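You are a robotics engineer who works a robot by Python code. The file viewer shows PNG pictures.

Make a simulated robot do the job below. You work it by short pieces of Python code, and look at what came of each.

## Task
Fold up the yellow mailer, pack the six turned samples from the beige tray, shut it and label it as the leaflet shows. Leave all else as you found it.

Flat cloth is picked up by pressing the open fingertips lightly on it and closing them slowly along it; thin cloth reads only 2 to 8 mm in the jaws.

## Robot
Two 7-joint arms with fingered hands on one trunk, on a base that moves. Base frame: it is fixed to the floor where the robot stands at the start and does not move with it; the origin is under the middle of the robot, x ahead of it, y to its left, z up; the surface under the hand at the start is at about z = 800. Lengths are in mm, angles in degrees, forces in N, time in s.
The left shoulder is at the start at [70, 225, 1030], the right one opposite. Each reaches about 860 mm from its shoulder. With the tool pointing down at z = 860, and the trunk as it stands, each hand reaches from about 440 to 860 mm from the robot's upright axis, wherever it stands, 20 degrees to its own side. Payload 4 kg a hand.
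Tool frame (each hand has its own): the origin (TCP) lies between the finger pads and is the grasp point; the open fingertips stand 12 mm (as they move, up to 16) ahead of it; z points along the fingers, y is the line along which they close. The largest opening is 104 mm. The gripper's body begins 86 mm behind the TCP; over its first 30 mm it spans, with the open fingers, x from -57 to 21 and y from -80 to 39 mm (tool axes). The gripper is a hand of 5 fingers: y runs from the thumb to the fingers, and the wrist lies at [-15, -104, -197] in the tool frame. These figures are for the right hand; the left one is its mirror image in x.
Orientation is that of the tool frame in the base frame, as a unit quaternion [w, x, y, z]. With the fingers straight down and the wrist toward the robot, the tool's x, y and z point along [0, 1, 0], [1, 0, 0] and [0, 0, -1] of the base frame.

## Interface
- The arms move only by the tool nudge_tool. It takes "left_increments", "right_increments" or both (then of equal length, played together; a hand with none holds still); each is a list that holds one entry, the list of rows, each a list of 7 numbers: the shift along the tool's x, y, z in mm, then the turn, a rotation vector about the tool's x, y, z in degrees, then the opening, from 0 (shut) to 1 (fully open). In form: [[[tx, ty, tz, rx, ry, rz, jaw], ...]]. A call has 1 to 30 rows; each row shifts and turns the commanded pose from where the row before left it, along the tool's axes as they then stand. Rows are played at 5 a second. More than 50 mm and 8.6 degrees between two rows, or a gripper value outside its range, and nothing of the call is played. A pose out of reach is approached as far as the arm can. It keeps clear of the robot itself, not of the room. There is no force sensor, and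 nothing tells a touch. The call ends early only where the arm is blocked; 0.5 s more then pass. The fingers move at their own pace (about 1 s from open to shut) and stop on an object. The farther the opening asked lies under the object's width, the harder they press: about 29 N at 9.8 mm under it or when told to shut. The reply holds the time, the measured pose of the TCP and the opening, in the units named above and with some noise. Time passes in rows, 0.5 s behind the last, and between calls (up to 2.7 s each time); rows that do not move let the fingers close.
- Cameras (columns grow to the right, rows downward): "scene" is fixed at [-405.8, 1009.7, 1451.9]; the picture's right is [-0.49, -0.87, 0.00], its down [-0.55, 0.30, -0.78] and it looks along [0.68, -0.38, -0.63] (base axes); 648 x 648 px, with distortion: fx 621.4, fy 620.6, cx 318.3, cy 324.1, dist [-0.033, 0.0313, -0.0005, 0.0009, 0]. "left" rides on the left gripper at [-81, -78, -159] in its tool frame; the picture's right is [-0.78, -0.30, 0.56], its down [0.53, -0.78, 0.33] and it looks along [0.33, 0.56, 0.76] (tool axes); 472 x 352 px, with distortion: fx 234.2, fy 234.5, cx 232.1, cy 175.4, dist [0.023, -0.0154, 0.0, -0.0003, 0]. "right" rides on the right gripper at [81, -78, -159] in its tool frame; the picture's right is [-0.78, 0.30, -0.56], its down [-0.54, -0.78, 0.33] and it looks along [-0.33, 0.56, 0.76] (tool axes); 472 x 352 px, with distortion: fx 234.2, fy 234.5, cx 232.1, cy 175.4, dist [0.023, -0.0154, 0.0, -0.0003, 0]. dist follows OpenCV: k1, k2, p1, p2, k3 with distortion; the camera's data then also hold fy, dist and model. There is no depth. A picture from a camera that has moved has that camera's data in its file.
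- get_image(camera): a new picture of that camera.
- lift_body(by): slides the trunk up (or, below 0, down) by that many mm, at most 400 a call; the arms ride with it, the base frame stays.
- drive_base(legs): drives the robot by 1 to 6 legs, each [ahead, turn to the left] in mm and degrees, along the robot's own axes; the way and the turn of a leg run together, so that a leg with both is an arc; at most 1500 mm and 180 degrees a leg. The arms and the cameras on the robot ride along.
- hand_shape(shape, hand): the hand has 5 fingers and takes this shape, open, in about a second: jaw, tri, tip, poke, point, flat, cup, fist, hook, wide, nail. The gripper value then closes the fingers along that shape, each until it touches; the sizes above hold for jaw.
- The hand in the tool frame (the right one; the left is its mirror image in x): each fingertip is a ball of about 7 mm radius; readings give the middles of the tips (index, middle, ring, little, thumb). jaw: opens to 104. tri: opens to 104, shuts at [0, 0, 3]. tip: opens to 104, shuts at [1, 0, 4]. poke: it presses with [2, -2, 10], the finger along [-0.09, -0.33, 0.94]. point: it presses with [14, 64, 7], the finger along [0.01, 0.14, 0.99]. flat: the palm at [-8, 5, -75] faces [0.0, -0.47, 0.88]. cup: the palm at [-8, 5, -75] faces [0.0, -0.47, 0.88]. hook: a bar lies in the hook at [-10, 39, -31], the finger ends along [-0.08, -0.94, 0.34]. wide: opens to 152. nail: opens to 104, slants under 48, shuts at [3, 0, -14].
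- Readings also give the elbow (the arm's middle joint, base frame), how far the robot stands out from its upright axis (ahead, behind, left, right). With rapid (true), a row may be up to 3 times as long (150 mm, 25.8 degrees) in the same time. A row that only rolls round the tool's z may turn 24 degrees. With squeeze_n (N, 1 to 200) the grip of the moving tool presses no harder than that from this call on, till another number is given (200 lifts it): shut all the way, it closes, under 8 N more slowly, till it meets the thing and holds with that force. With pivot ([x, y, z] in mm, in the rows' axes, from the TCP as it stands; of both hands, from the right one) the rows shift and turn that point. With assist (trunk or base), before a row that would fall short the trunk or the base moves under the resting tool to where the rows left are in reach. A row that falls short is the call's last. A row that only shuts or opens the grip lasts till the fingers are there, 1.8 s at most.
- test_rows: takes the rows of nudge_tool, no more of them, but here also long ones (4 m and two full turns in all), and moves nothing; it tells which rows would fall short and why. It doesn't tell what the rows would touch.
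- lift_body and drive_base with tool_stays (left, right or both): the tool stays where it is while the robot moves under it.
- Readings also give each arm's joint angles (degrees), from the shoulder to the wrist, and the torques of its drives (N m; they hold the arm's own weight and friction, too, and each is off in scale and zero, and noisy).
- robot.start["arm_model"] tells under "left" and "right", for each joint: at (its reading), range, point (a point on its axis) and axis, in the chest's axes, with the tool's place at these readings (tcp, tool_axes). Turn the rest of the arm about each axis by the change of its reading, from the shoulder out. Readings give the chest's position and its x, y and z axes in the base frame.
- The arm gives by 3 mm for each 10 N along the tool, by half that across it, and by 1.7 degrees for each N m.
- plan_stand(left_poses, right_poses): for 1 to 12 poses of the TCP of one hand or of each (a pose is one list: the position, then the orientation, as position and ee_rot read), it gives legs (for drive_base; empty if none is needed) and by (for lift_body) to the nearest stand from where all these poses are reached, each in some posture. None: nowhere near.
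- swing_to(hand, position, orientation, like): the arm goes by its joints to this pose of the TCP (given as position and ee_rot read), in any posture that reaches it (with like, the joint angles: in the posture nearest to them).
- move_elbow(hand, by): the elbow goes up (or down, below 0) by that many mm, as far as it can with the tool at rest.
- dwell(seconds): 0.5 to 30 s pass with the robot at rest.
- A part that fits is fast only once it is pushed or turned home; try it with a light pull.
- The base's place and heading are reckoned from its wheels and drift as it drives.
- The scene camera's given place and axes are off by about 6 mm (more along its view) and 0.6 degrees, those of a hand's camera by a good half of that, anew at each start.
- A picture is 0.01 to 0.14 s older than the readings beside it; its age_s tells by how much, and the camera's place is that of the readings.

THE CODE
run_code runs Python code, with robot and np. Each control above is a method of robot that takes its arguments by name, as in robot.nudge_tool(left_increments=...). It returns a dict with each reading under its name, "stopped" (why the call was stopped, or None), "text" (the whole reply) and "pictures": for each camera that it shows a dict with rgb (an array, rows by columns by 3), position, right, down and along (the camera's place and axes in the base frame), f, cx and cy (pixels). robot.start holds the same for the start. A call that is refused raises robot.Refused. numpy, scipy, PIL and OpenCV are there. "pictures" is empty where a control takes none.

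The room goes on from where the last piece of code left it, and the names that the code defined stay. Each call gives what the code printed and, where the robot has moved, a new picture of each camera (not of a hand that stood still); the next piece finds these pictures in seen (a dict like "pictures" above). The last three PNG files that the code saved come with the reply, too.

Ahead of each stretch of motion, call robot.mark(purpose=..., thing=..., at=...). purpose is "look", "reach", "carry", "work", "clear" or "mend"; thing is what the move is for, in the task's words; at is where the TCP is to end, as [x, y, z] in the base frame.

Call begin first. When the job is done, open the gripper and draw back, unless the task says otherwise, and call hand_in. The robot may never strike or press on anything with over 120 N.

Request:
begin()

```text
The code runs in /workdir/runs/start0.
clock: 0.0
left_position: [225.2, 691.1, 985.1]
left_ee_rot: [0.0, 0.707, 0.707, 0.0]
left_gripper_width: 103.9
left_shape: jaw
left_fingertips: [[-6.4, 58.2, 2.5], [10.9, 58.8, 3.5], [28.4, 60.0, 0.5], [43.2, 57.4, -19.0], [0.4, -58.9, 2.0]]
left_joint angles: [100.3, 117.7, -64.3, 82.5, 101.8, -93.2, -32.2]
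left_joint torques: [-1.97, -2.77, 7.72, 1.31, 0.53, 0.94, 0.05]
left_elbow: [-64.2, 523.7, 1015.0]
right_position: [438.5, 48.6, 919.5]
right_ee_rot: [0.0, 0.707, 0.707, 0.0]
right_gripper_width: 103.6
right_shape: jaw
right_fingertips: [[6.3, 58.2, 2.3], [-11.0, 58.8, 3.7], [-28.4, 59.5, -0.8], [-42.3, 57.1, -19.1], [0.7, -58.5, 2.6]]
right_joint angles: [86.2, 8.0, -70.2, 114.7, 55.1, -115.2, 91.3]
right_joint torques: [14.3, 0.45, 8.48, 0.04, -0.49, -0.08, -0.19]
right_elbow: [399.6, -253.2, 1014.0]
trunk travel left (down, up): [-525.0, 415.0]
robot x, y, heading: [-1.2, -2.5, -0.2]
stands out: [514.0, 270.0, 758.0, 323.0]
chest position: [-0.1, -0.5, 1028.5]
chest axes: [[1.0, 0.0, -0.0001], [0.0, 1.0, -0.0003], [0.0001, 0.0003, 1.0]]
at 0 s; pictures: scene, right, left
```

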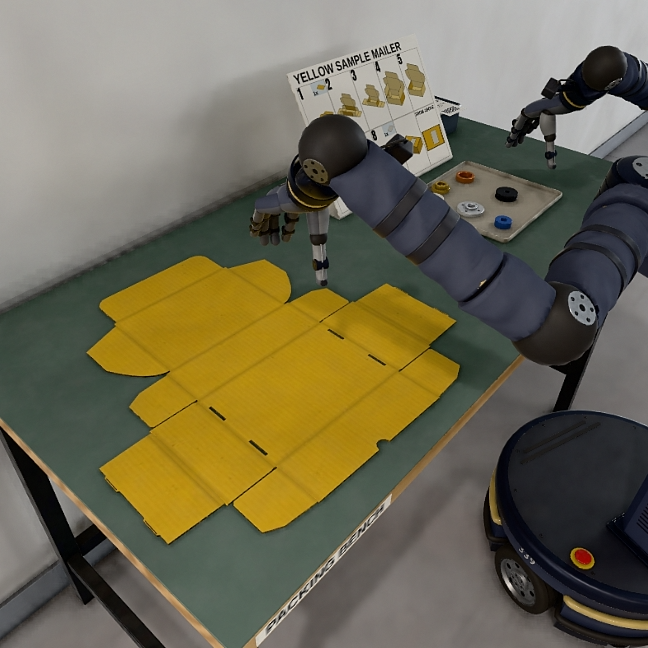

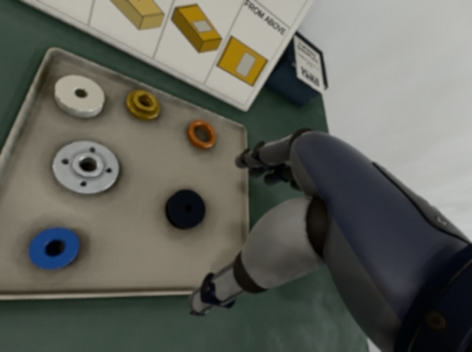

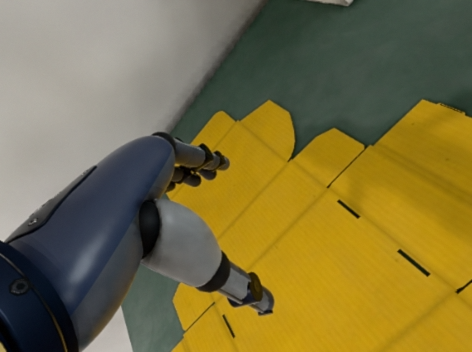

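```python
import json, cv2
from PIL import Image
s=robot.start
for k,v in s.items():
    if k!='pictures': print(k, v if k!='text' else '')
for c,p in s['pictures'].items():
    print(c,{k:v for k,v in p.items() if k!='rgb'})
def up(img,box,sc,name):
    x0,y0,x1,y1=box
    im=Image.fromarray(img[y0:y1,x0:x1]).resize((int((x1-x0)*sc),int((y1-y0)*sc)),Image.LANCZOS)
    im.save(name)
up(s['pictures']['scene']['rgb'],(270,20,490,230),5,'a.png')
up(s['pictures']['scene']['rgb'],(70,230,480,560),3,'b.png')
up(s['pictures']['right']['rgb'],(0,0,472,352),2.5,'c.png')
```

```text
stopped None
text 
clock 0.0
left_position [225.2, 691.1, 985.1]
left_ee_rot [0.0, 0.707, 0.707, 0.0]
left_gripper_width 103.9
left_shape jaw
left_fingertips [[-6.4, 58.2, 2.5], [10.9, 58.8, 3.5], [28.4, 60.0, 0.5], [43.2, 57.4, -19.0], [0.4, -58.9, 2.0]]
left_joint angles [100.3, 117.7, -64.3, 82.5, 101.8, -93.2, -32.2]
left_joint torques [-1.97, -2.77, 7.72, 1.31, 0.53, 0.94, 0.05]
left_elbow [-64.2, 523.7, 1015.0]
right_position [438.5, 48.6, 919.5]
right_ee_rot [0.0, 0.707, 0.707, 0.0]
right_gripper_width 103.6
right_shape jaw
right_fingertips [[6.3, 58.2, 2.3], [-11.0, 58.8, 3.7], [-28.4, 59.5, -0.8], [-42.3, 57.1, -19.1], [0.7, -58.5, 2.6]]
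right_joint angles [86.2, 8.0, -70.2, 114.7, 55.1, -115.2, 91.3]
right_joint torques [14.3, 0.45, 8.48, 0.04, -0.49, -0.08, -0.19]
right_elbow [399.6, -253.2, 1014.0]
trunk travel left (down, up) [-525.0, 415.0]
robot x, y, heading [-1.2, -2.5, -0.2]
stands out [514.0, 270.0, 758.0, 323.0]
chest position [-0.1, -0.5, 1028.5]
chest axes [[1.0, 0.0, -0.0001], [0.0, 1.0, -0.0003], [0.0001, 0.0003, 1.0]]
arm_model {'left': {'at': [100.26, 117.75, -64.25, 82.47, 101.77, -93.23, -32.18], 'range': [[-66.0, 170.0], [-23.0, 147.0], [-147.0, 147.0], [2.0, 144.0], [-164.0, 164.0], [-115.0, 115.0], [-172.0, 172.0]], 'point': [[69.9, 154.7, 0.1], [69.9, 224.7, 0.1], [24.5, 312.3, -8.1], [-67.1, 525.2, -15.8], [-14.5, 594.3, 36.0], [120.6, 706.4, 152.8], [153.7, 706.4, 108.9]], 'axis': [[0.0, -1.0, -0.0003], [-0.1783, -0.0003, 0.984], [0.4581, -0.885, 0.0828], [0.5388, 0.2025, -0.8177], [-0.6409, -0.5315, -0.5539], [0.4254, -0.8465, 0.3202], [-0.6019, -0.0004, 0.7986]], 'slides': [False, False, False, False, False, False, False], 'tcp': [225.0, 691.5, -44.5], 'tool_axes': [[-0.0001, 1.0, 0.0004], [1.0, 0.0001, 0.0001], [0.0001, 0.0004, -1.0]]}, 'right': {'at': [86.15, 8.02, -70.18, 114.67, 55.14, -115.17, 91.31], 'range': [[-66.0, 170.0], [-23.0, 147.0], [-147.0, 147.0], [2.0, 144.0], [-164.0, 164.0], [-115.0, 115.0], [-172.0, 172.0]], 'point': [[69.9, -155.3, 0.0], [69.9, -225.3, 0.0], [167.7, -239.1, -6.6], [399.0, -252.7, -15.3], [391.2, -157.7, 18.7], [333.7, 33.0, 87.7], [366.8, 33.0, 43.8]], 'axis': [[0.0, -1.0, -0.0003], [-0.067, 0.0003, -0.9978], [0.988, -0.1396, -0.0664], [0.0158, -0.3359, 0.9418], [-0.2726, 0.9047, 0.3273], [0.7984, 0.0229, 0.6017], [0.6019, 0.0002, -0.7986]], 'slides': [False, False, False, False, False, False, False], 'tcp': [438.2, 48.1, -109.5], 'tool_axes':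 [[-0.0001, 1.0, 0.0002], [1.0, 0.0001, 0.0001], [0.0001, 0.0002, -1.0]]}}
scene {'position': array([-405.8, 1009.7, 1451.9]), 'right': array([-0.4873, -0.8732,  0.    ]), 'down': array([-0.546 ,  0.3047, -0.7804]), 'along': array([ 0.6815, -0.3803, -0.6252]), 'f': 621.4, 'cx': 318.3, 'cy': 324.1, 'fy': 620.6, 'dist': array([-0.033 ,  0.0313, -0.0005,  0.0009,  0.    ]), 'model': 'radial', 'age_s': 0.064}
right {'position': array([ 359.3,  129.3, 1077.8]), 'right': array([ 0.296 , -0.776 ,  0.5569]), 'down': array([-0.777 , -0.5347, -0.3321]), 'along': array([ 0.5555, -0.3344, -0.7613]), 'f': 234.2, 'cx': 232.1, 'cy': 175.4, 'fy': 234.5, 'dist': array([ 0.023 , -0.0154,  0.    , -0.0003,  0.    ]), 'model': 'radial', 'age_s': 0.051}
left {'position': array([ 147. ,  609.7, 1142.7]), 'right': array([-0.2987, -0.7751, -0.5569]), 'down': array([-0.7761,  0.5368, -0.331 ]), 'along': array([ 0.5554,  0.3333, -0.7618]), 'f': 234.2, 'cx': 232.1, 'cy': 175.4, 'fy': 234.5, 'dist': array([ 0.023 , -0.0154,  0.    , -0.0003,  0.    ]), 'model': 'radial', 'age_s': 0.037}
at 0 s; pictures: a.png, b.png, c.png
```

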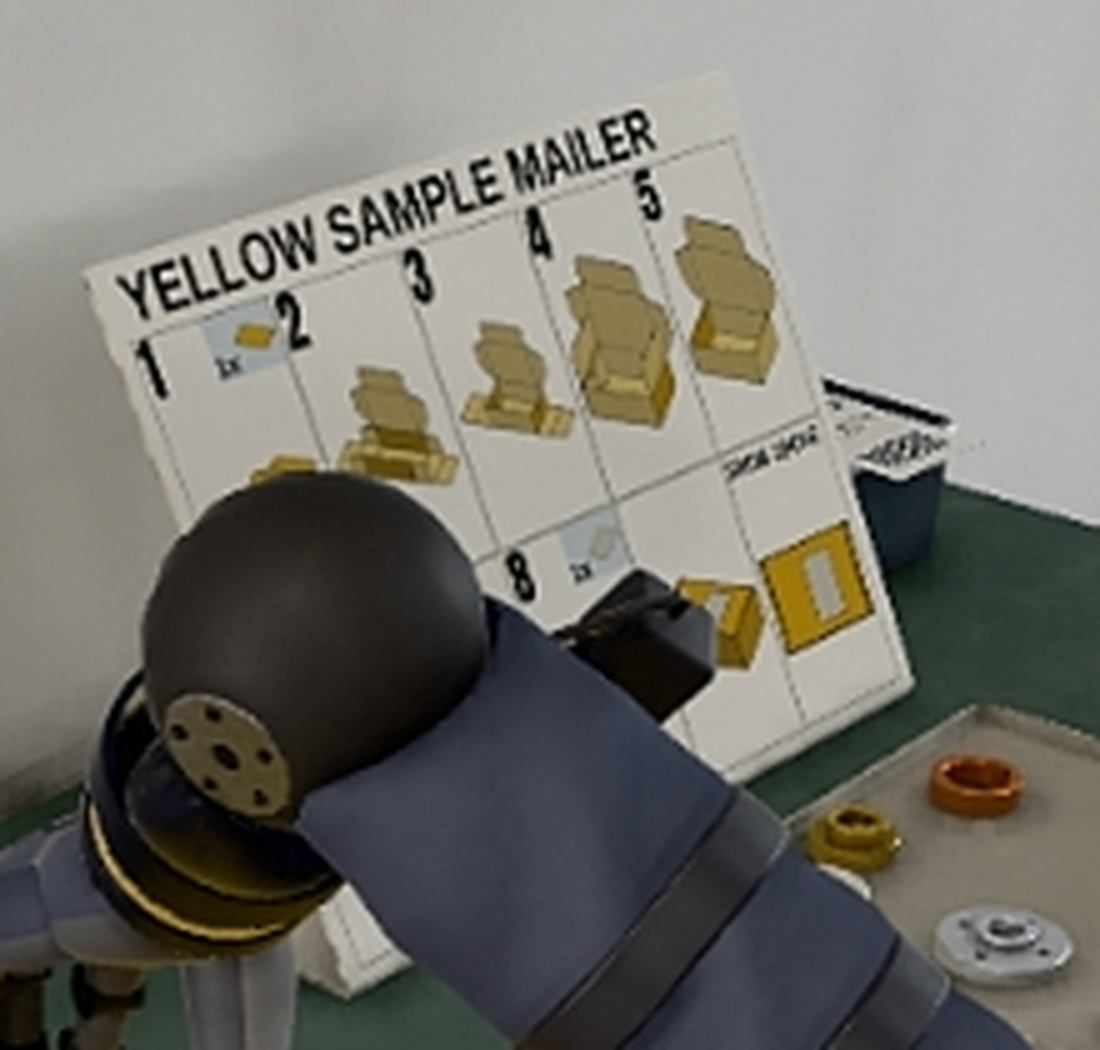

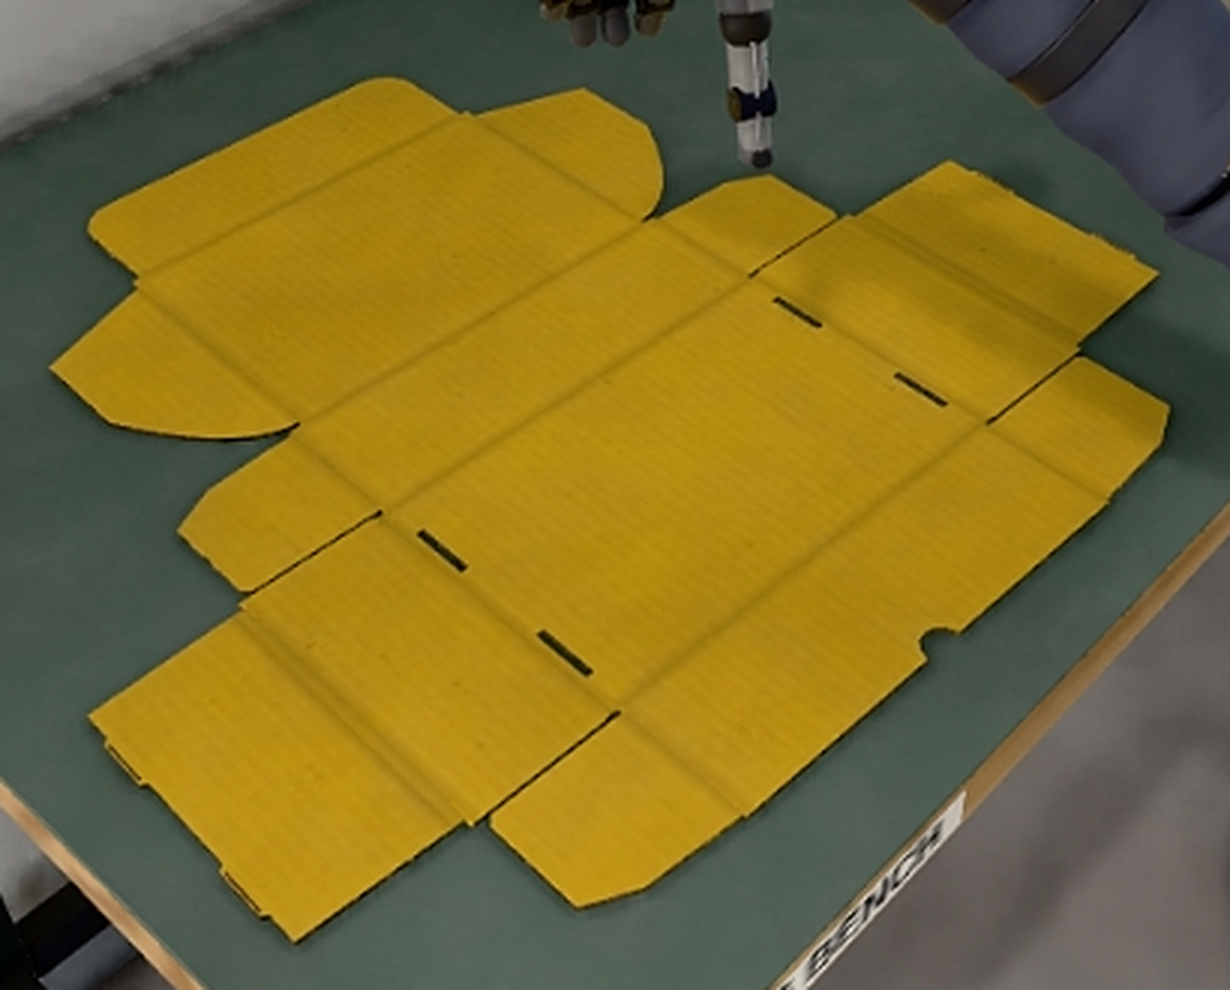

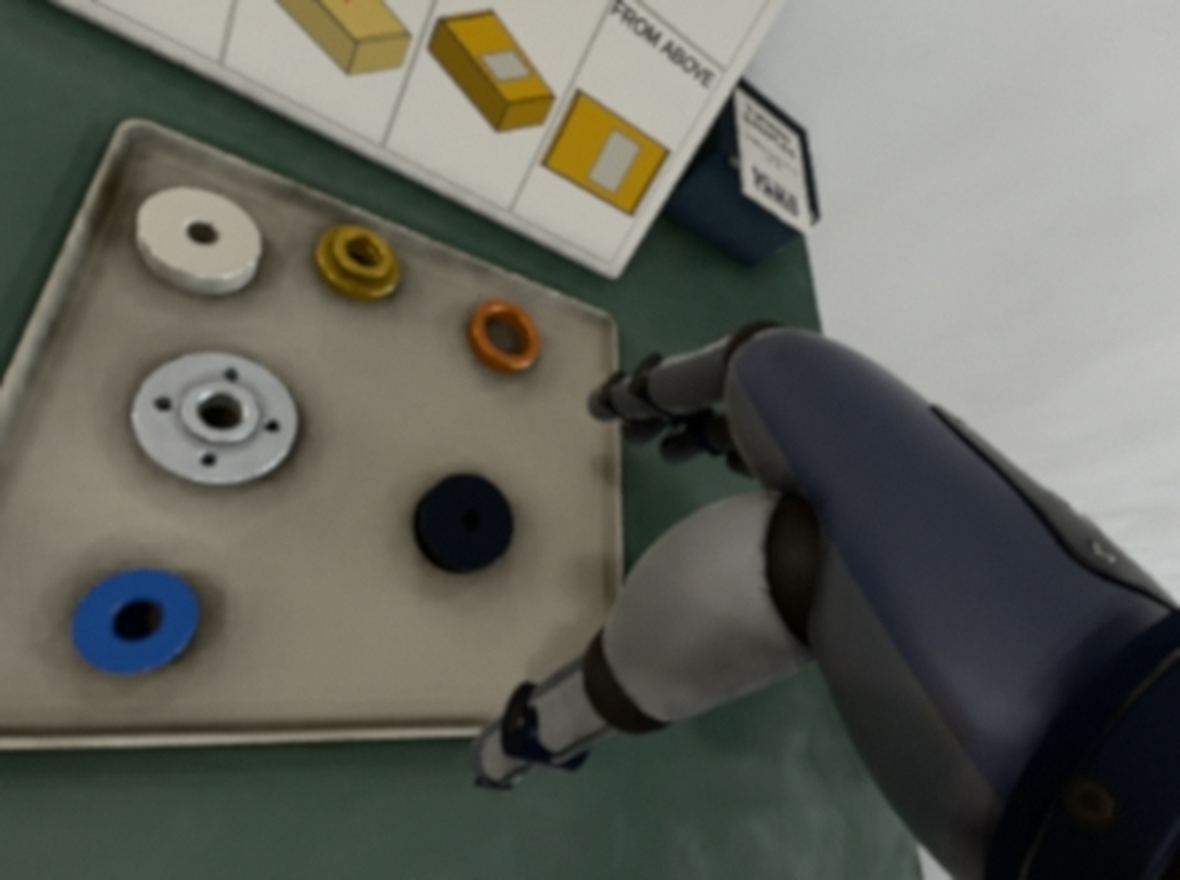

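```python
from scipy.spatial.transform import Rotation as Rot
def Kof(p): return np.array([[p['f'],0,p['cx']],[0,p.get('fy',p['f']),p['cy']],[0,0,1.]])
def Rof(p):
    R=np.array([p['right'],p['down'],p['along']],float)
    u,_,vt=np.linalg.svd(R); return u@vt
def proj(p,P):
    P=np.asarray(P,float).reshape(-1,3)
    c=(P-p['position'])@Rof(p).T
    x=c[:,0]/c[:,2]; y=c[:,1]/c[:,2]
    k1,k2,p1,p2,k3=p['dist']; r2=x*x+y*y
    f=1+k1*r2+k2*r2*r2+k3*r2**3
    xd=x*f+2*p1*x*y+p2*(r2+2*x*x); yd=y*f+p1*(r2+2*y*y)+2*p2*x*y
    uv=np.c_[p['f']*xd+p['cx'],p['fy']*yd+p['cy']]
    uv[(c[:,2]<=0)|(r2>2.5)]=-1e4
    return uv
def ray(p,uv):
    uv=np.asarray(uv,float).reshape(-1,1,2)
    n=cv2.undistortPoints(uv,Kof(p),np.array(p['dist'],float)).reshape(-1,2)
    d=np.c_[n,np.ones(len(n))]@Rof(p)
    return d/np.linalg.norm(d,axis=1,keepdims=True)
def onz(p,uv,z):
    d=ray(p,uv); t=(z-p['position'][2])/d[:,2]
    return p['position']+d*t[:,None]
def tri(obs):
    A=np.zeros((3,3));b=np.zeros(3)
    for p,uv in obs:
        d=ray(p,uv)[0]; M=np.eye(3)-np.outer(d,d); A+=M;b+=M@p['position']
    X=np.linalg.solve(A,b)
    return X,[np.round(proj(p,X)[0]-uv,1) for p,uv in obs]
def ortho(p,z,xr,yr,sc=1.0,grid=50):
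    # picture: up=+x, left=+y
    xs=np.arange(xr[1],xr[0],-1/sc); ys=np.arange(yr[1],yr[0],-1/sc)
    X,Y=np.meshgrid(xs,ys,indexing='ij')
    uv=proj(p,np.c_[X.ravel(),Y.ravel(),np.full(X.size,z)]).astype(np.float32)
    im=cv2.remap(p['rgb'],uv[:,0].reshape(X.shape),uv[:,1].reshape(X.shape),cv2.INTER_CUBIC).copy()
    if grid:
        for x in range(int(np.ceil(xr[0]/grid))*grid,int(xr[1]),grid):
            r=int((xr[1]-x)*sc); cv2.line(im,(0,r),(12,r),(255,255,255),1); cv2.putText(im,str(x),(14,r+4),0,0.4,(255,255,255),1)
            for y in range(int(np.ceil(yr[0]/grid))*grid,int(yr[1]),grid):
                c=int((yr[1]-y)*sc); cv2.drawMarker(im,(c,r),(255,0,255),cv2.MARKER_CROSS,5,1)
        for y in range(int(np.ceil(yr[0]/grid))*grid,int(yr[1]),grid):
            c=int((yr[1]-y)*sc); cv2.putText(im,str(y),(c-12,12),0,0.4,(255,255,255),1)
    return im
S0=s['pictures']
Image.fromarray(ortho(S0['scene'],800,(-150,900),(-250,1150),1.0)).save('a.png')
Image.fromarray(ortho(S0['left'],800,(-50,700),(300,1100),1.4)).save('b.png')
up(S0['left']['rgb'],(0,0,472,352),2.5,'c.png')
```

```text
at 0 s; pictures: a.png, b.png, c.png
```

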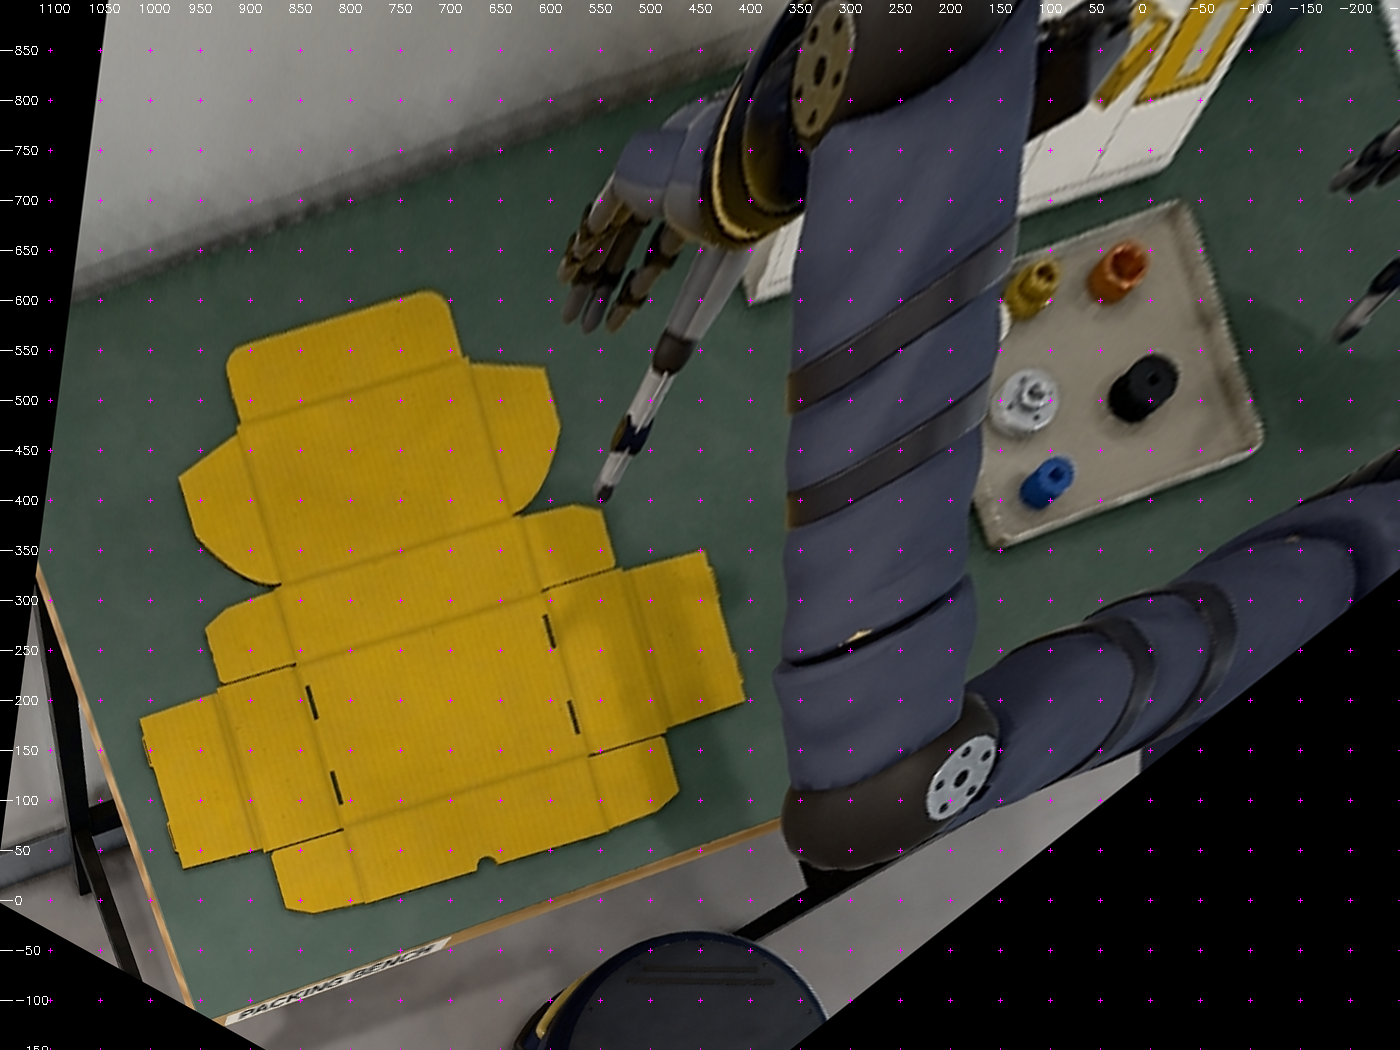

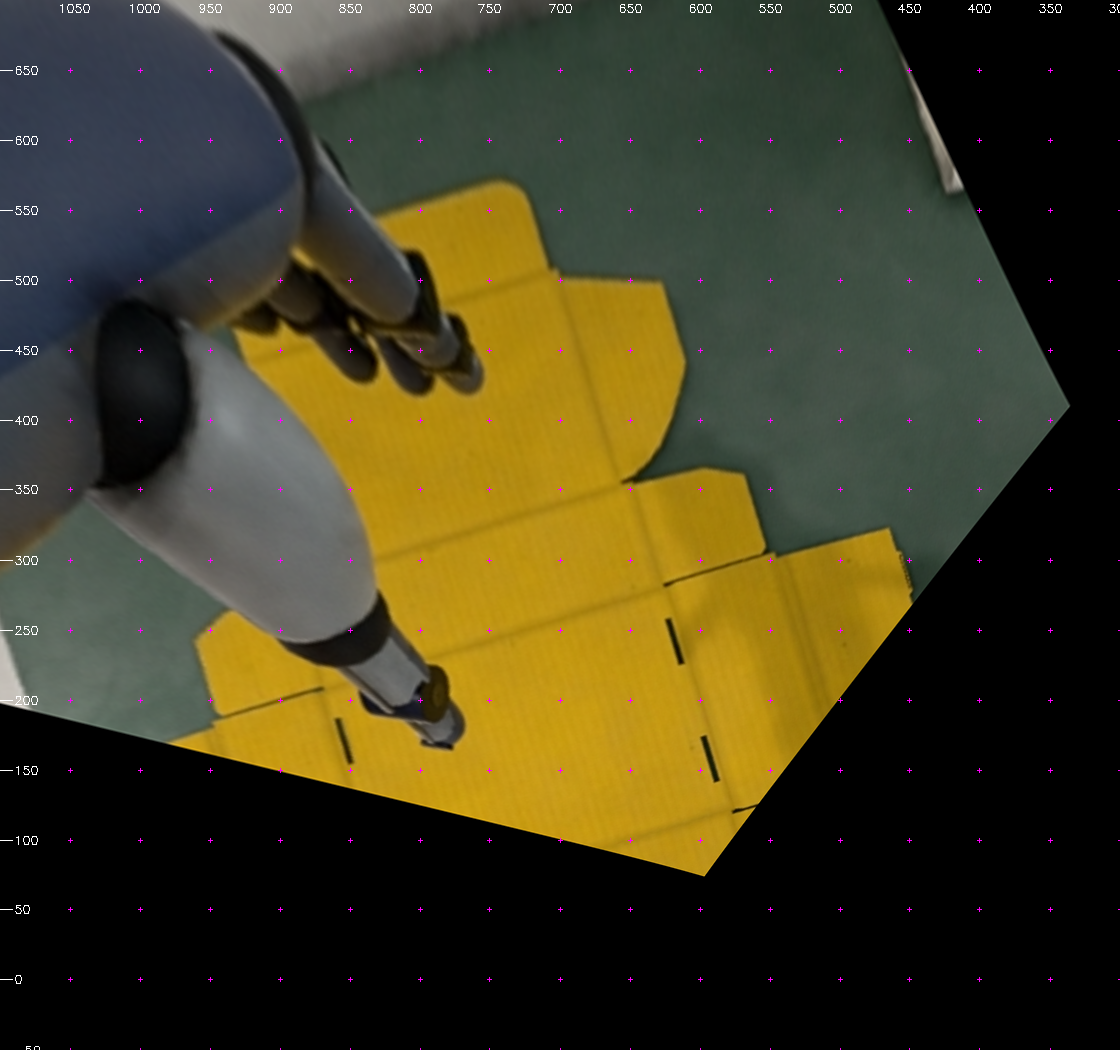

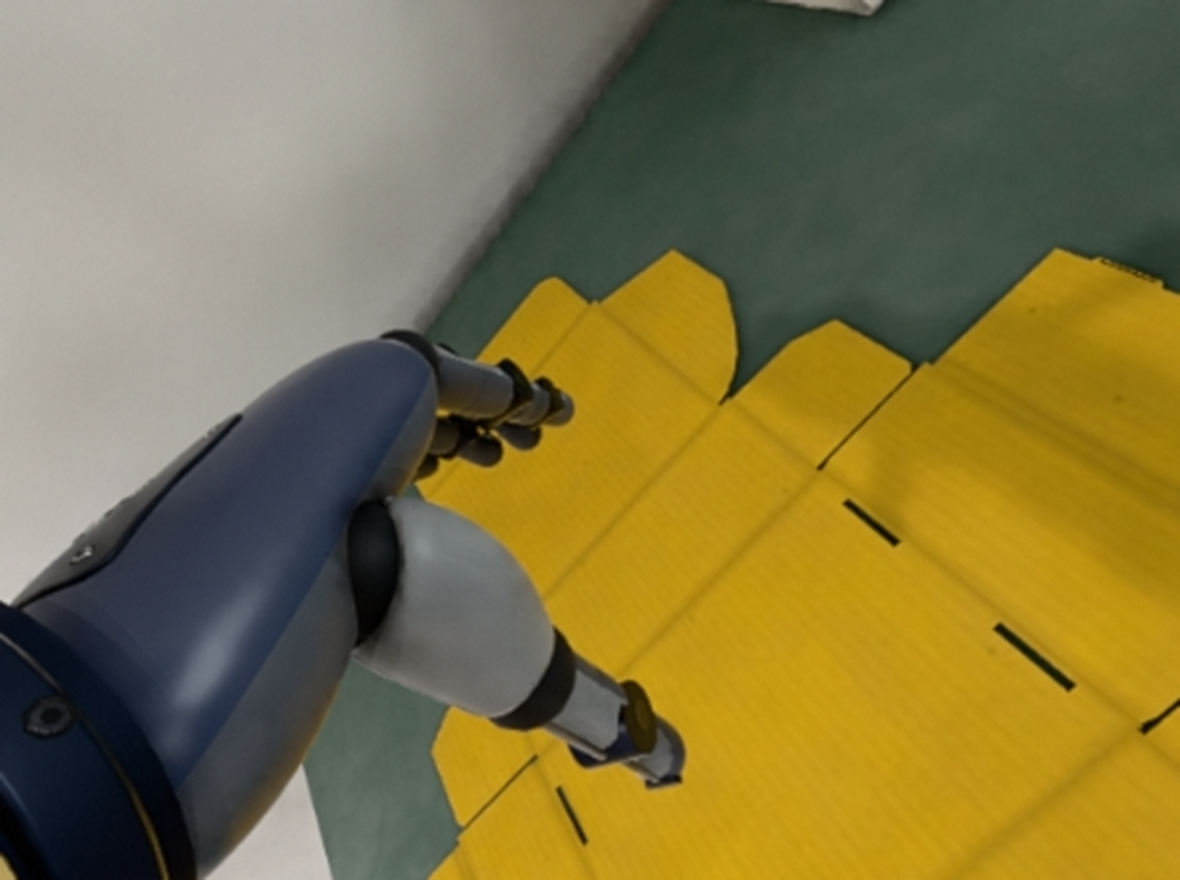

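```python
sc=S0['scene'];L0=S0['left'];R0=S0['right']
def b2s(x,y): return np.array([70+(x+.5)/3-.5,230+(y+.5)/3-.5])
def c2l(x,y): return np.array([(x+.5)/2.5-.5,(y+.5)/2.5-.5])
pairs=[((798,312),(871,522)),((921,389),(1035,656)),((442,551),(571,815)),((750,276),(820,468)),((989,423),(1143,730)),((381,513),(536,758)),((583,88),(673,250)),((949,160),(1058,248)),((645,219),(722,402))]
for a,b in pairs:
    X,e=tri([(sc,b2s(*a)),(L0,c2l(*b))]); print(X.round(1),e)
# parts
for a,b in [((506.5,191.5),c2l(470,520)),((503.5,219.5),c2l(137,620)),((471.5,205),c2l(218,411)),((465,174.5),c2l(503,335)),((441,184),c2l(363,255))]:
    X,e=tri([(sc,np.array(a)),(R0,b)]); print(X.round(1),e)
def toolR(q): return Rot.from_quat([q[1],q[2],q[3],q[0]]).as_matrix()
for h in ['left','right']:
    P=np.array(s[h+'_position'])+np.array(s[h+'_fingertips'])@toolR(s[h+'_ee_rot']).T
    print(h,proj(sc,P).round(1), proj(S0[h],P).round(1))
up(sc['rgb'],(230,190,350,310),8,'a.png')
up(sc['rgb'],(430,90,590,250),6,'b.png')
```

```text
[234.5 618.9 831.5] [array([1.3, 0.4]), array([-1.9, -0.4])]
[157.3 594.4 828. ] [array([0.5, 0. ]), array([-0.9, -0.2])]
[172.  842.4 822.3] [array([2.6, 1.6]), array([-2.7, -1.5])]
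[272.2 625.6 831.2] [array([1.8, 0.7]), array([-2.5, -0.6])]
[122.4 578.6 826. ] [array([-0.2,  0. ]), array([0.4, 0.1])]
[207.4 858.1 822.1] [array([2.9, 2.2]), array([-3. , -1.6])]
[469.8 628.8 835.5] [array([2.5, 2.9]), array([-3.3, -2. ])]
[300.8 482.7 842. ] [array([0., 0.]), array([-0.,  0.])]
[340.4 652.7 832.7] [array([2.4, 1.6]), array([-3. , -1.1])]
[461.4  61.7 841.1] [array([0.1, 0. ]), array([-0. , -0.2])]
[377.5 145.5 836.4] [array([0.1, 0. ]), array([-0. , -0.3])]
[450.1 166.9 840.2] [array([0.5, 0.3]), array([ 0. , -1.4])]
[562.4  89.3 842.4] [array([1.3, 1.2]), array([ 0.5, -3. ])]
[553.2 164.1 840.5] [array([1.2, 1.4]), array([ 0.6, -3.3])]
left [[281.9 247.8]
 [270.8 251.4]
 [259.1 252.4]
 [249.3 244. ]
 [317.6 290.6]] [[221.9 162.1]
 [208.9 171.9]
 [193.7 179.4]
 [168.9 183.3]
 [261.2 296.2]]
right [[504.2 151.5]
 [510.  150.4]
 [516.3 146.7]
 [523.7 137.6]
 [546.7 171.9]] [[241.5 161.1]
 [254.2 170.9]
 [270.3 178.3]
 [293.4 181.8]
 [200.8 292.9]]
at 0 s; pictures: a.png, b.png
```

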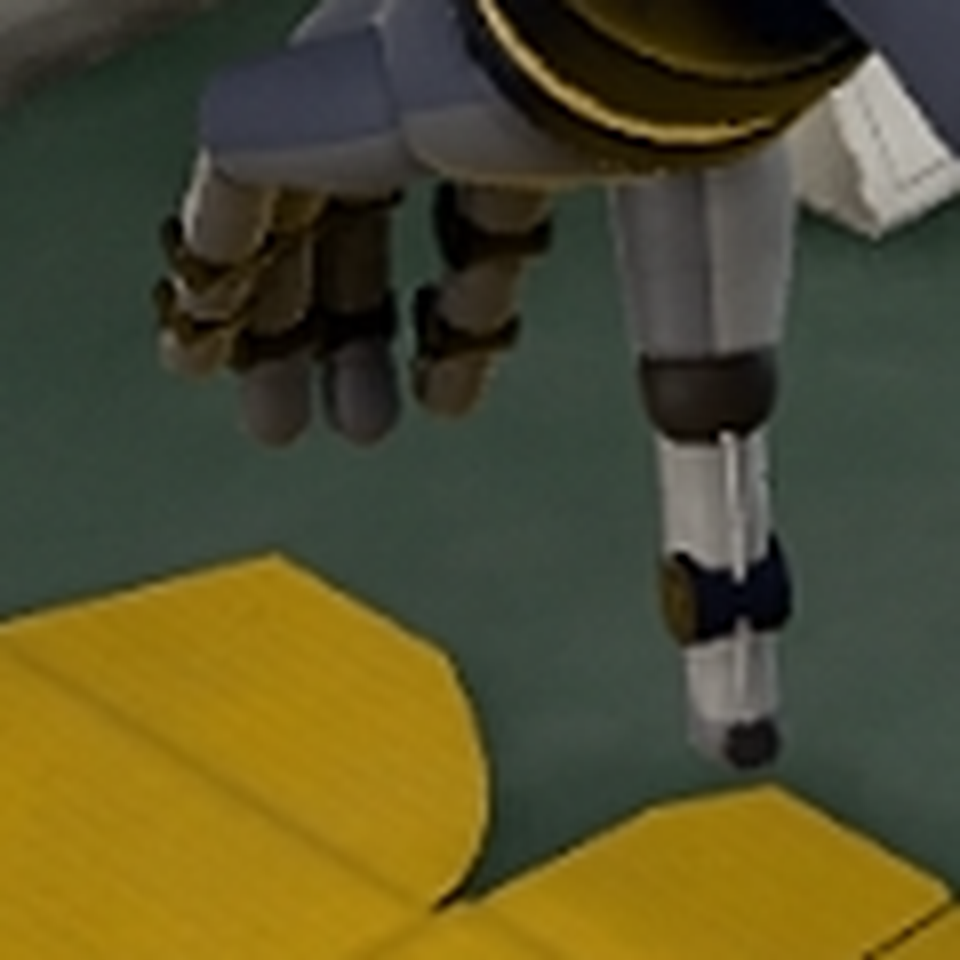

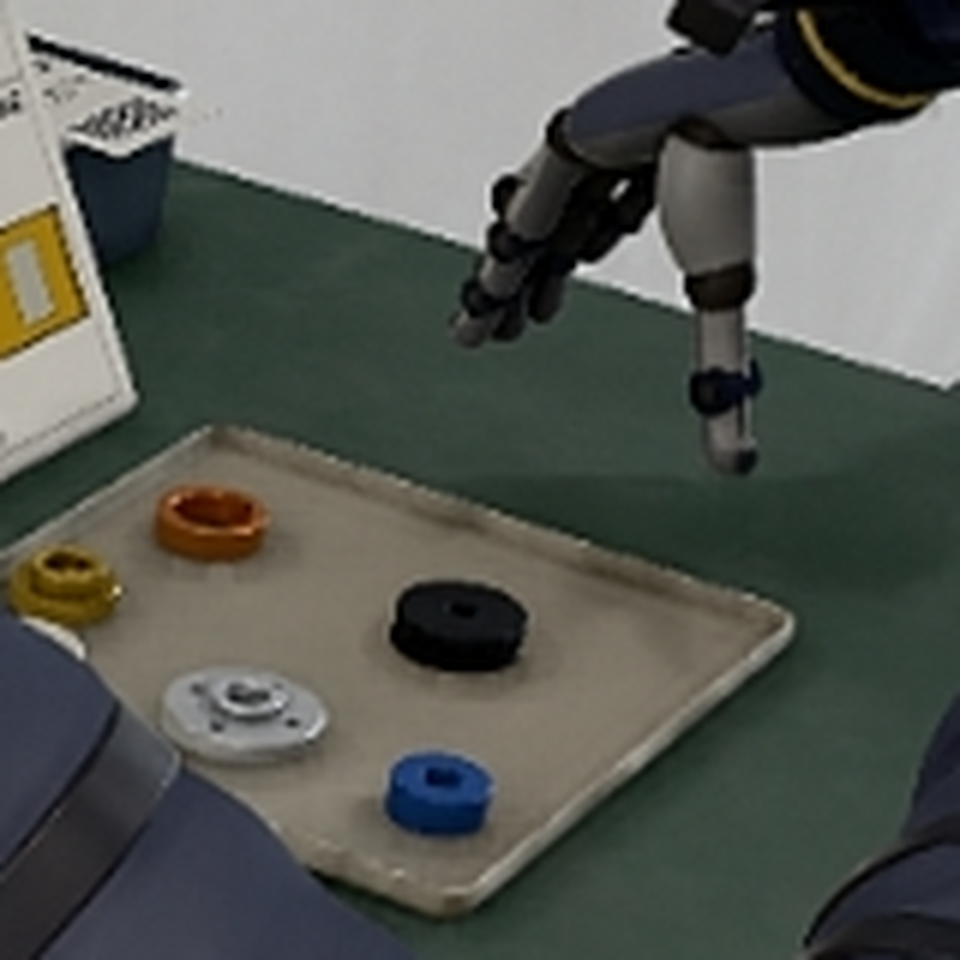

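```python
from scipy.optimize import least_squares
def corr(p,d):
    # d: 3 shift + 3 rot (deg) in the camera's own axes
    q=dict(p); R=Rof(p)
    q['position']=np.asarray(p['position'],float)+d[:3]@R
    R2=Rot.from_rotvec(np.radians(d[3:])).as_matrix().T@R
    q['right'],q['down'],q['along']=R2
    return q
def tips(r,h): return np.array(r[h+'_position'])+np.array(r[h+'_fingertips'])@toolR(r[h+'_ee_rot']).T
def zz(o,k,x,y): return np.array([o[0]+(x+.5)/k-.5,o[1]+(y+.5)/k-.5])
known=[] # (cam,pic,P,uv,sigma)
TL=tips(s,'left');TR=tips(s,'right')
for i,uv in enumerate([(448,388),(360,412),(273,412),(192,348),(735,735)]): known.append(('scene',sc,TL[i],zz((230,190),8,*uv),1.0))
for i,uv in [(0,(470,330)),(1,(508,325)),(2,(544,305)),(4,(728,452))]: known.append(('scene',sc,TR[i],zz((430,90),6,*uv),0.8))
up(L0['rgb'],(150,130,310,330),5,'a.png'); up(R0['rgb'],(160,130,320,330),5,'b.png')
tracks=[]
for i,(a,b) in enumerate(pairs): tracks.append(([('scene',sc,b2s(*a)),('left',L0,c2l(*b))], i not in(6,7)))
for a,b in [((462,608),(470,520)),((440,776),(137,620)),((247,694),(218,411)),((211,507),(503,335)),((67,562),(363,255)),((218,428),(612,317)),((135,400),(618,274))]:
    tracks.append(([('scene',sc,zz((430,90),6,*a)),('right',R0,c2l(*b))],False))
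CAL={k:np.zeros(6) for k in ['scene','left','right']}
def BA(verbose=True):
    X0=[tri([(p,uv) for c,p,uv in t[0]])[0] for t in tracks]
    x0=np.r_[np.zeros(18),815,np.ravel(X0)]
    def res(x):
        D=dict(scene=x[:6],left=x[6:12],right=x[12:18]); r=[]
        r+=list(x[:6]/np.array([5,5,9,.6,.6,.6])); r+=list(x[6:12]/np.array([3,3,4,.35,.35,.35])); r+=list(x[12:18]/np.array([3,3,4,.35,.35,.35]))
        cache={}
        def cp(c,p):
            if id(p) not in cache: cache[id(p)]=corr(p,D[c])
            return cache[id(p)]
        for c,p,P,uv,sg in known: r+=list((proj(cp(c,p),P)[0]-uv)/sg)
        for i,t in enumerate(tracks):
            X=x[19+3*i:22+3*i]
            for c,p,uv in t[0]: r+=list((proj(cp(c,p),X)[0]-uv)/0.5)
            if t[1]: r.append((X[2]-x[18])/0.7)
        return np.array(r)
    o=least_squares(res,x0,loss='soft_l1')
    x=o.x
    CAL['scene']=x[:6];CAL['left']=x[6:12];CAL['right']=x[12:18]
    if verbose:
        cov=np.linalg.inv(o.jac.T@o.jac)
        print({k:v.round(2) for k,v in CAL.items()},'z',x[18],'+-',cov[18,18]**.5,'cost',o.cost,len(o.fun))
        print(x[19:].reshape(-1,3).round(1))
    return o
o=BA()
for h,p,T in [('left',L0,TL),('right',R0,TR)]: print(proj(corr(p,CAL[h]),T).round(1))
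```

```text
{'scene': array([-4.44,  4.78, -2.62, -0.6 ,  0.02, -0.64]), 'left': array([-2.1 , -0.35,  1.68,  0.  , -0.2 , -0.18]), 'right': array([-1.76, -1.9 ,  2.15, -0.15, -0.28,  0.31])} z 807.0850952309833 +- 3.90463669163212 cost 10.736862679707531 107
[[242.6 620.5 807.2]
 [160.4 595.2 807.1]
 [172.  851.7 807.2]
 [282.3 627.5 806.9]
 [123.9 579.1 806.9]
 [208.3 867.8 807. ]
 [492.2 630.8 808.5]
 [322.6 470.4 806.3]
 [354.6 656.  807.2]
 [468.9  60.  823. ]
 [379.8 149.4 822.1]
 [456.2 171.3 822.6]
 [574.7  87.5 821.7]
 [562.2 166.9 823.6]
 [645.5  28.3 815.8]
 [689.1  34.4 811.3]]
[[224.9 162.4]
 [211.7 172.1]
 [196.3 179.7]
 [171.5 183.6]
 [265.1 298.2]]
[[244.5 162.3]
 [257.4 172.1]
 [273.6 179.4]
 [297.2 183. ]
 [204.8 296.6]]
at 0 s; pictures: a.png, b.png
```

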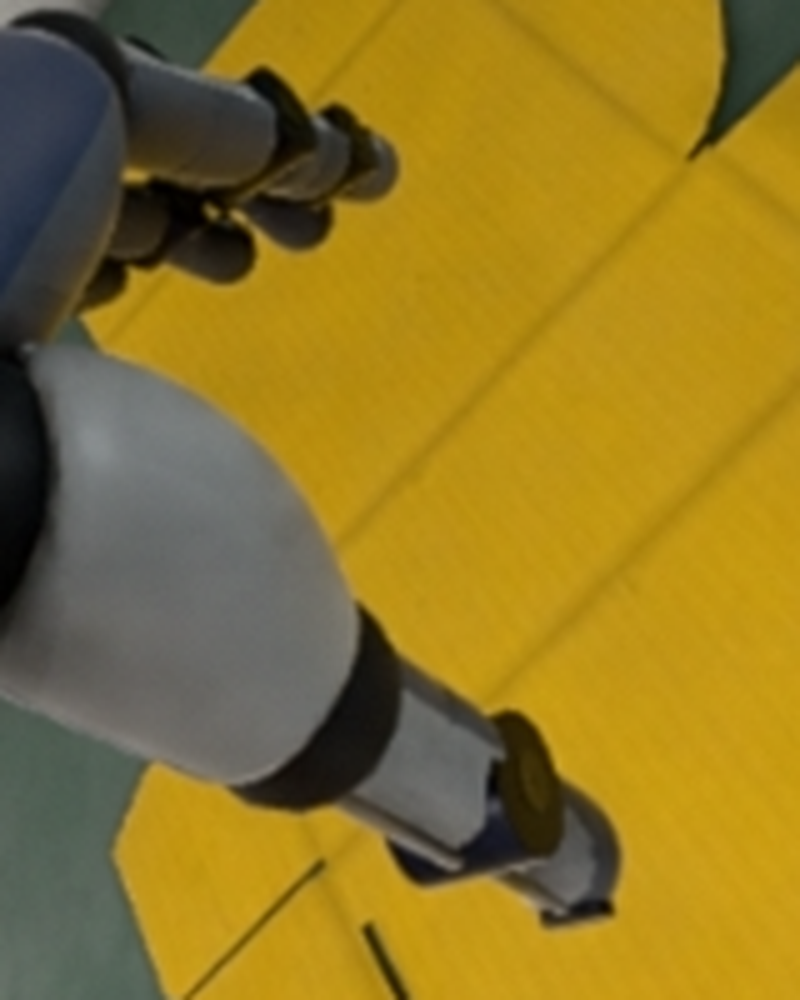

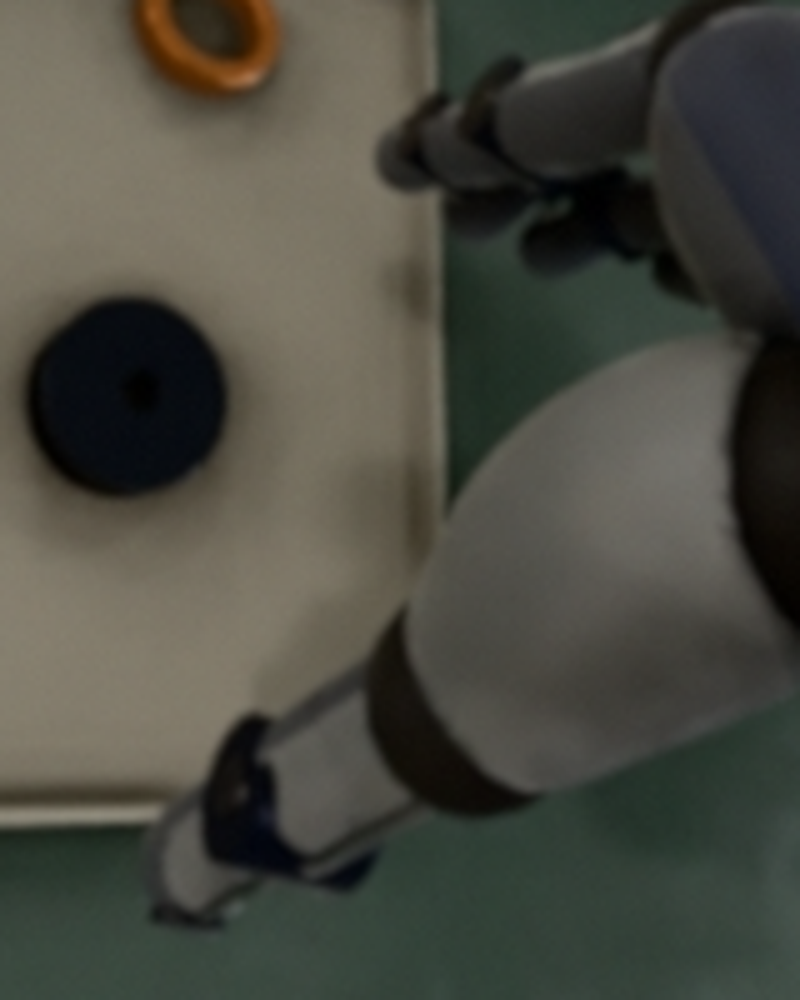

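```python
for i,uv in enumerate([(362,167),(297,214),(220,249)]): known.append(('left',L0,TL[i],zz((150,130),5,*uv),0.8))
for i,uv in enumerate([(412,158),(478,205),(555,243)]): known.append(('right',R0,TR[i],zz((160,130),5,*uv),0.8))
o=BA()
def avg_img(cam,n=6):
    ps=[robot.get_image(camera=cam) for _ in range(n)]
    ps=[p['pictures'][cam] for p in ps]
    q=dict(ps[0]); q['rgb']=np.mean([p['rgb'].astype(float) for p in ps],0).round().astype(np.uint8)
    for k in ['position','right','down','along']: q[k]=np.mean([p[k] for p in ps],0)
    return q
r=robot.get_image(camera='scene'); print(r.keys(), r['text'])
```

```text
{'scene': array([-4.83,  3.47, -3.49, -0.71,  0.08, -0.78]), 'left': array([ 1.23, -0.64,  2.42,  0.02, -0.44, -0.17]), 'right': array([ 0.11, -1.2 ,  2.87, -0.24, -0.14,  0.49])} z 805.335480912393 +- 2.2917656179850177 cost 13.509189742561054 119
[[243.  619.2 805.5]
 [160.9 593.8 805.4]
 [172.3 850.8 805.4]
 [282.7 626.3 805.2]
 [124.5 577.7 805.3]
 [208.6 867.1 805.2]
 [493.5 629.8 806.1]
 [322.1 470.  806. ]
 [355.1 655.  805.4]
 [470.4  56.7 821.2]
 [380.7 147.2 821. ]
 [457.8 169.  821. ]
 [577.9  83.8 819. ]
 [564.9 164.2 821.5]
 [650.3  23.2 812.3]
 [694.4  29.3 807.8]]
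dict_keys(['stopped', 'text', 'taken', 'pictures']) taken
at 0 s; pictures: none, as the robot has not moved
```

```python
A0=avg_img('scene',8)
scC=corr(A0,CAL['scene'])
ZB=805.0
def orthoF(p,z,o,ang,ur,vr,k=2.0,grid=20,lab=2):
    # frame: u ahead (up in picture), v left
    c,s_=np.cos(np.radians(ang)),np.sin(np.radians(ang))
    us=np.arange(ur[1],ur[0],-1/k); vs=np.arange(vr[1],vr[0],-1/k)
    U,V=np.meshgrid(us,vs,indexing='ij')
    X=o[0]+c*U-s_*V; Y=o[1]+s_*U+c*V
    uv=proj(p,np.c_[X.ravel(),Y.ravel(),np.full(X.size,z)]).astype(np.float32)
    im=cv2.remap(p['rgb'],uv[:,0].reshape(X.shape),uv[:,1].reshape(X.shape),cv2.INTER_CUBIC).copy()
    if grid:
        for x in range(int(np.ceil(ur[0]/grid))*grid,int(ur[1]),grid):
            r=int(round((ur[1]-x)*k)); cv2.line(im,(0,r),(8,r),(255,255,255),1)
            if x%(grid*lab)==0: cv2.putText(im,str(x),(10,r+4),0,0.4,(255,255,255),1)
            for y in range(int(np.ceil(vr[0]/grid))*grid,int(vr[1]),grid):
                cc=int(round((vr[1]-y)*k)); cv2.circle(im,(cc,r),1 if (x or y) else 3,(255,0,255),-1)
        for y in range(int(np.ceil(vr[0]/grid))*grid,int(vr[1]),grid):
            cc=int(round((vr[1]-y)*k))
            if y%(grid*lab)==0: cv2.putText(im,str(y),(cc-12,12),0,0.4,(255,255,255),1)
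    return im
cs=onz(scC,[b2s(750,276),b2s(989,423),b2s(381,513),b2s(618,713)],ZB); print(cs)
ctr=cs.mean(0); d=(cs[2]-cs[0]+cs[3]-cs[1]); ang=np.degrees(np.arctan2(d[1],d[0]))-90
d2=(cs[0]-cs[1]+cs[2]-cs[3]); print(ctr,ang,np.degrees(np.arctan2(d2[1],d2[0])),np.linalg.norm(d)/2,np.linalg.norm(d2)/2)
Image.fromarray(orthoF(scC,ZB,ctr,ang,(-260,440),(-340,400),1.8)).save('a.png')
Image.fromarray(orthoF(corr(L0,CAL['left']),ZB,ctr,ang,(-100,440),(-340,200),2.2)).save('b.png')
```

```text
[[282.89675551 626.6833182  805.        ]
 [124.31480979 577.09730843 805.        ]
 [208.85706611 867.26955428 805.        ]
 [ 50.44286754 818.98505778 805.        ]]
[166.62787474 722.50880967 805.        ] 17.043922961264727 17.157733785600087 252.31874553555463 165.8803721716716
at 0 s; pictures: a.png, b.png
```

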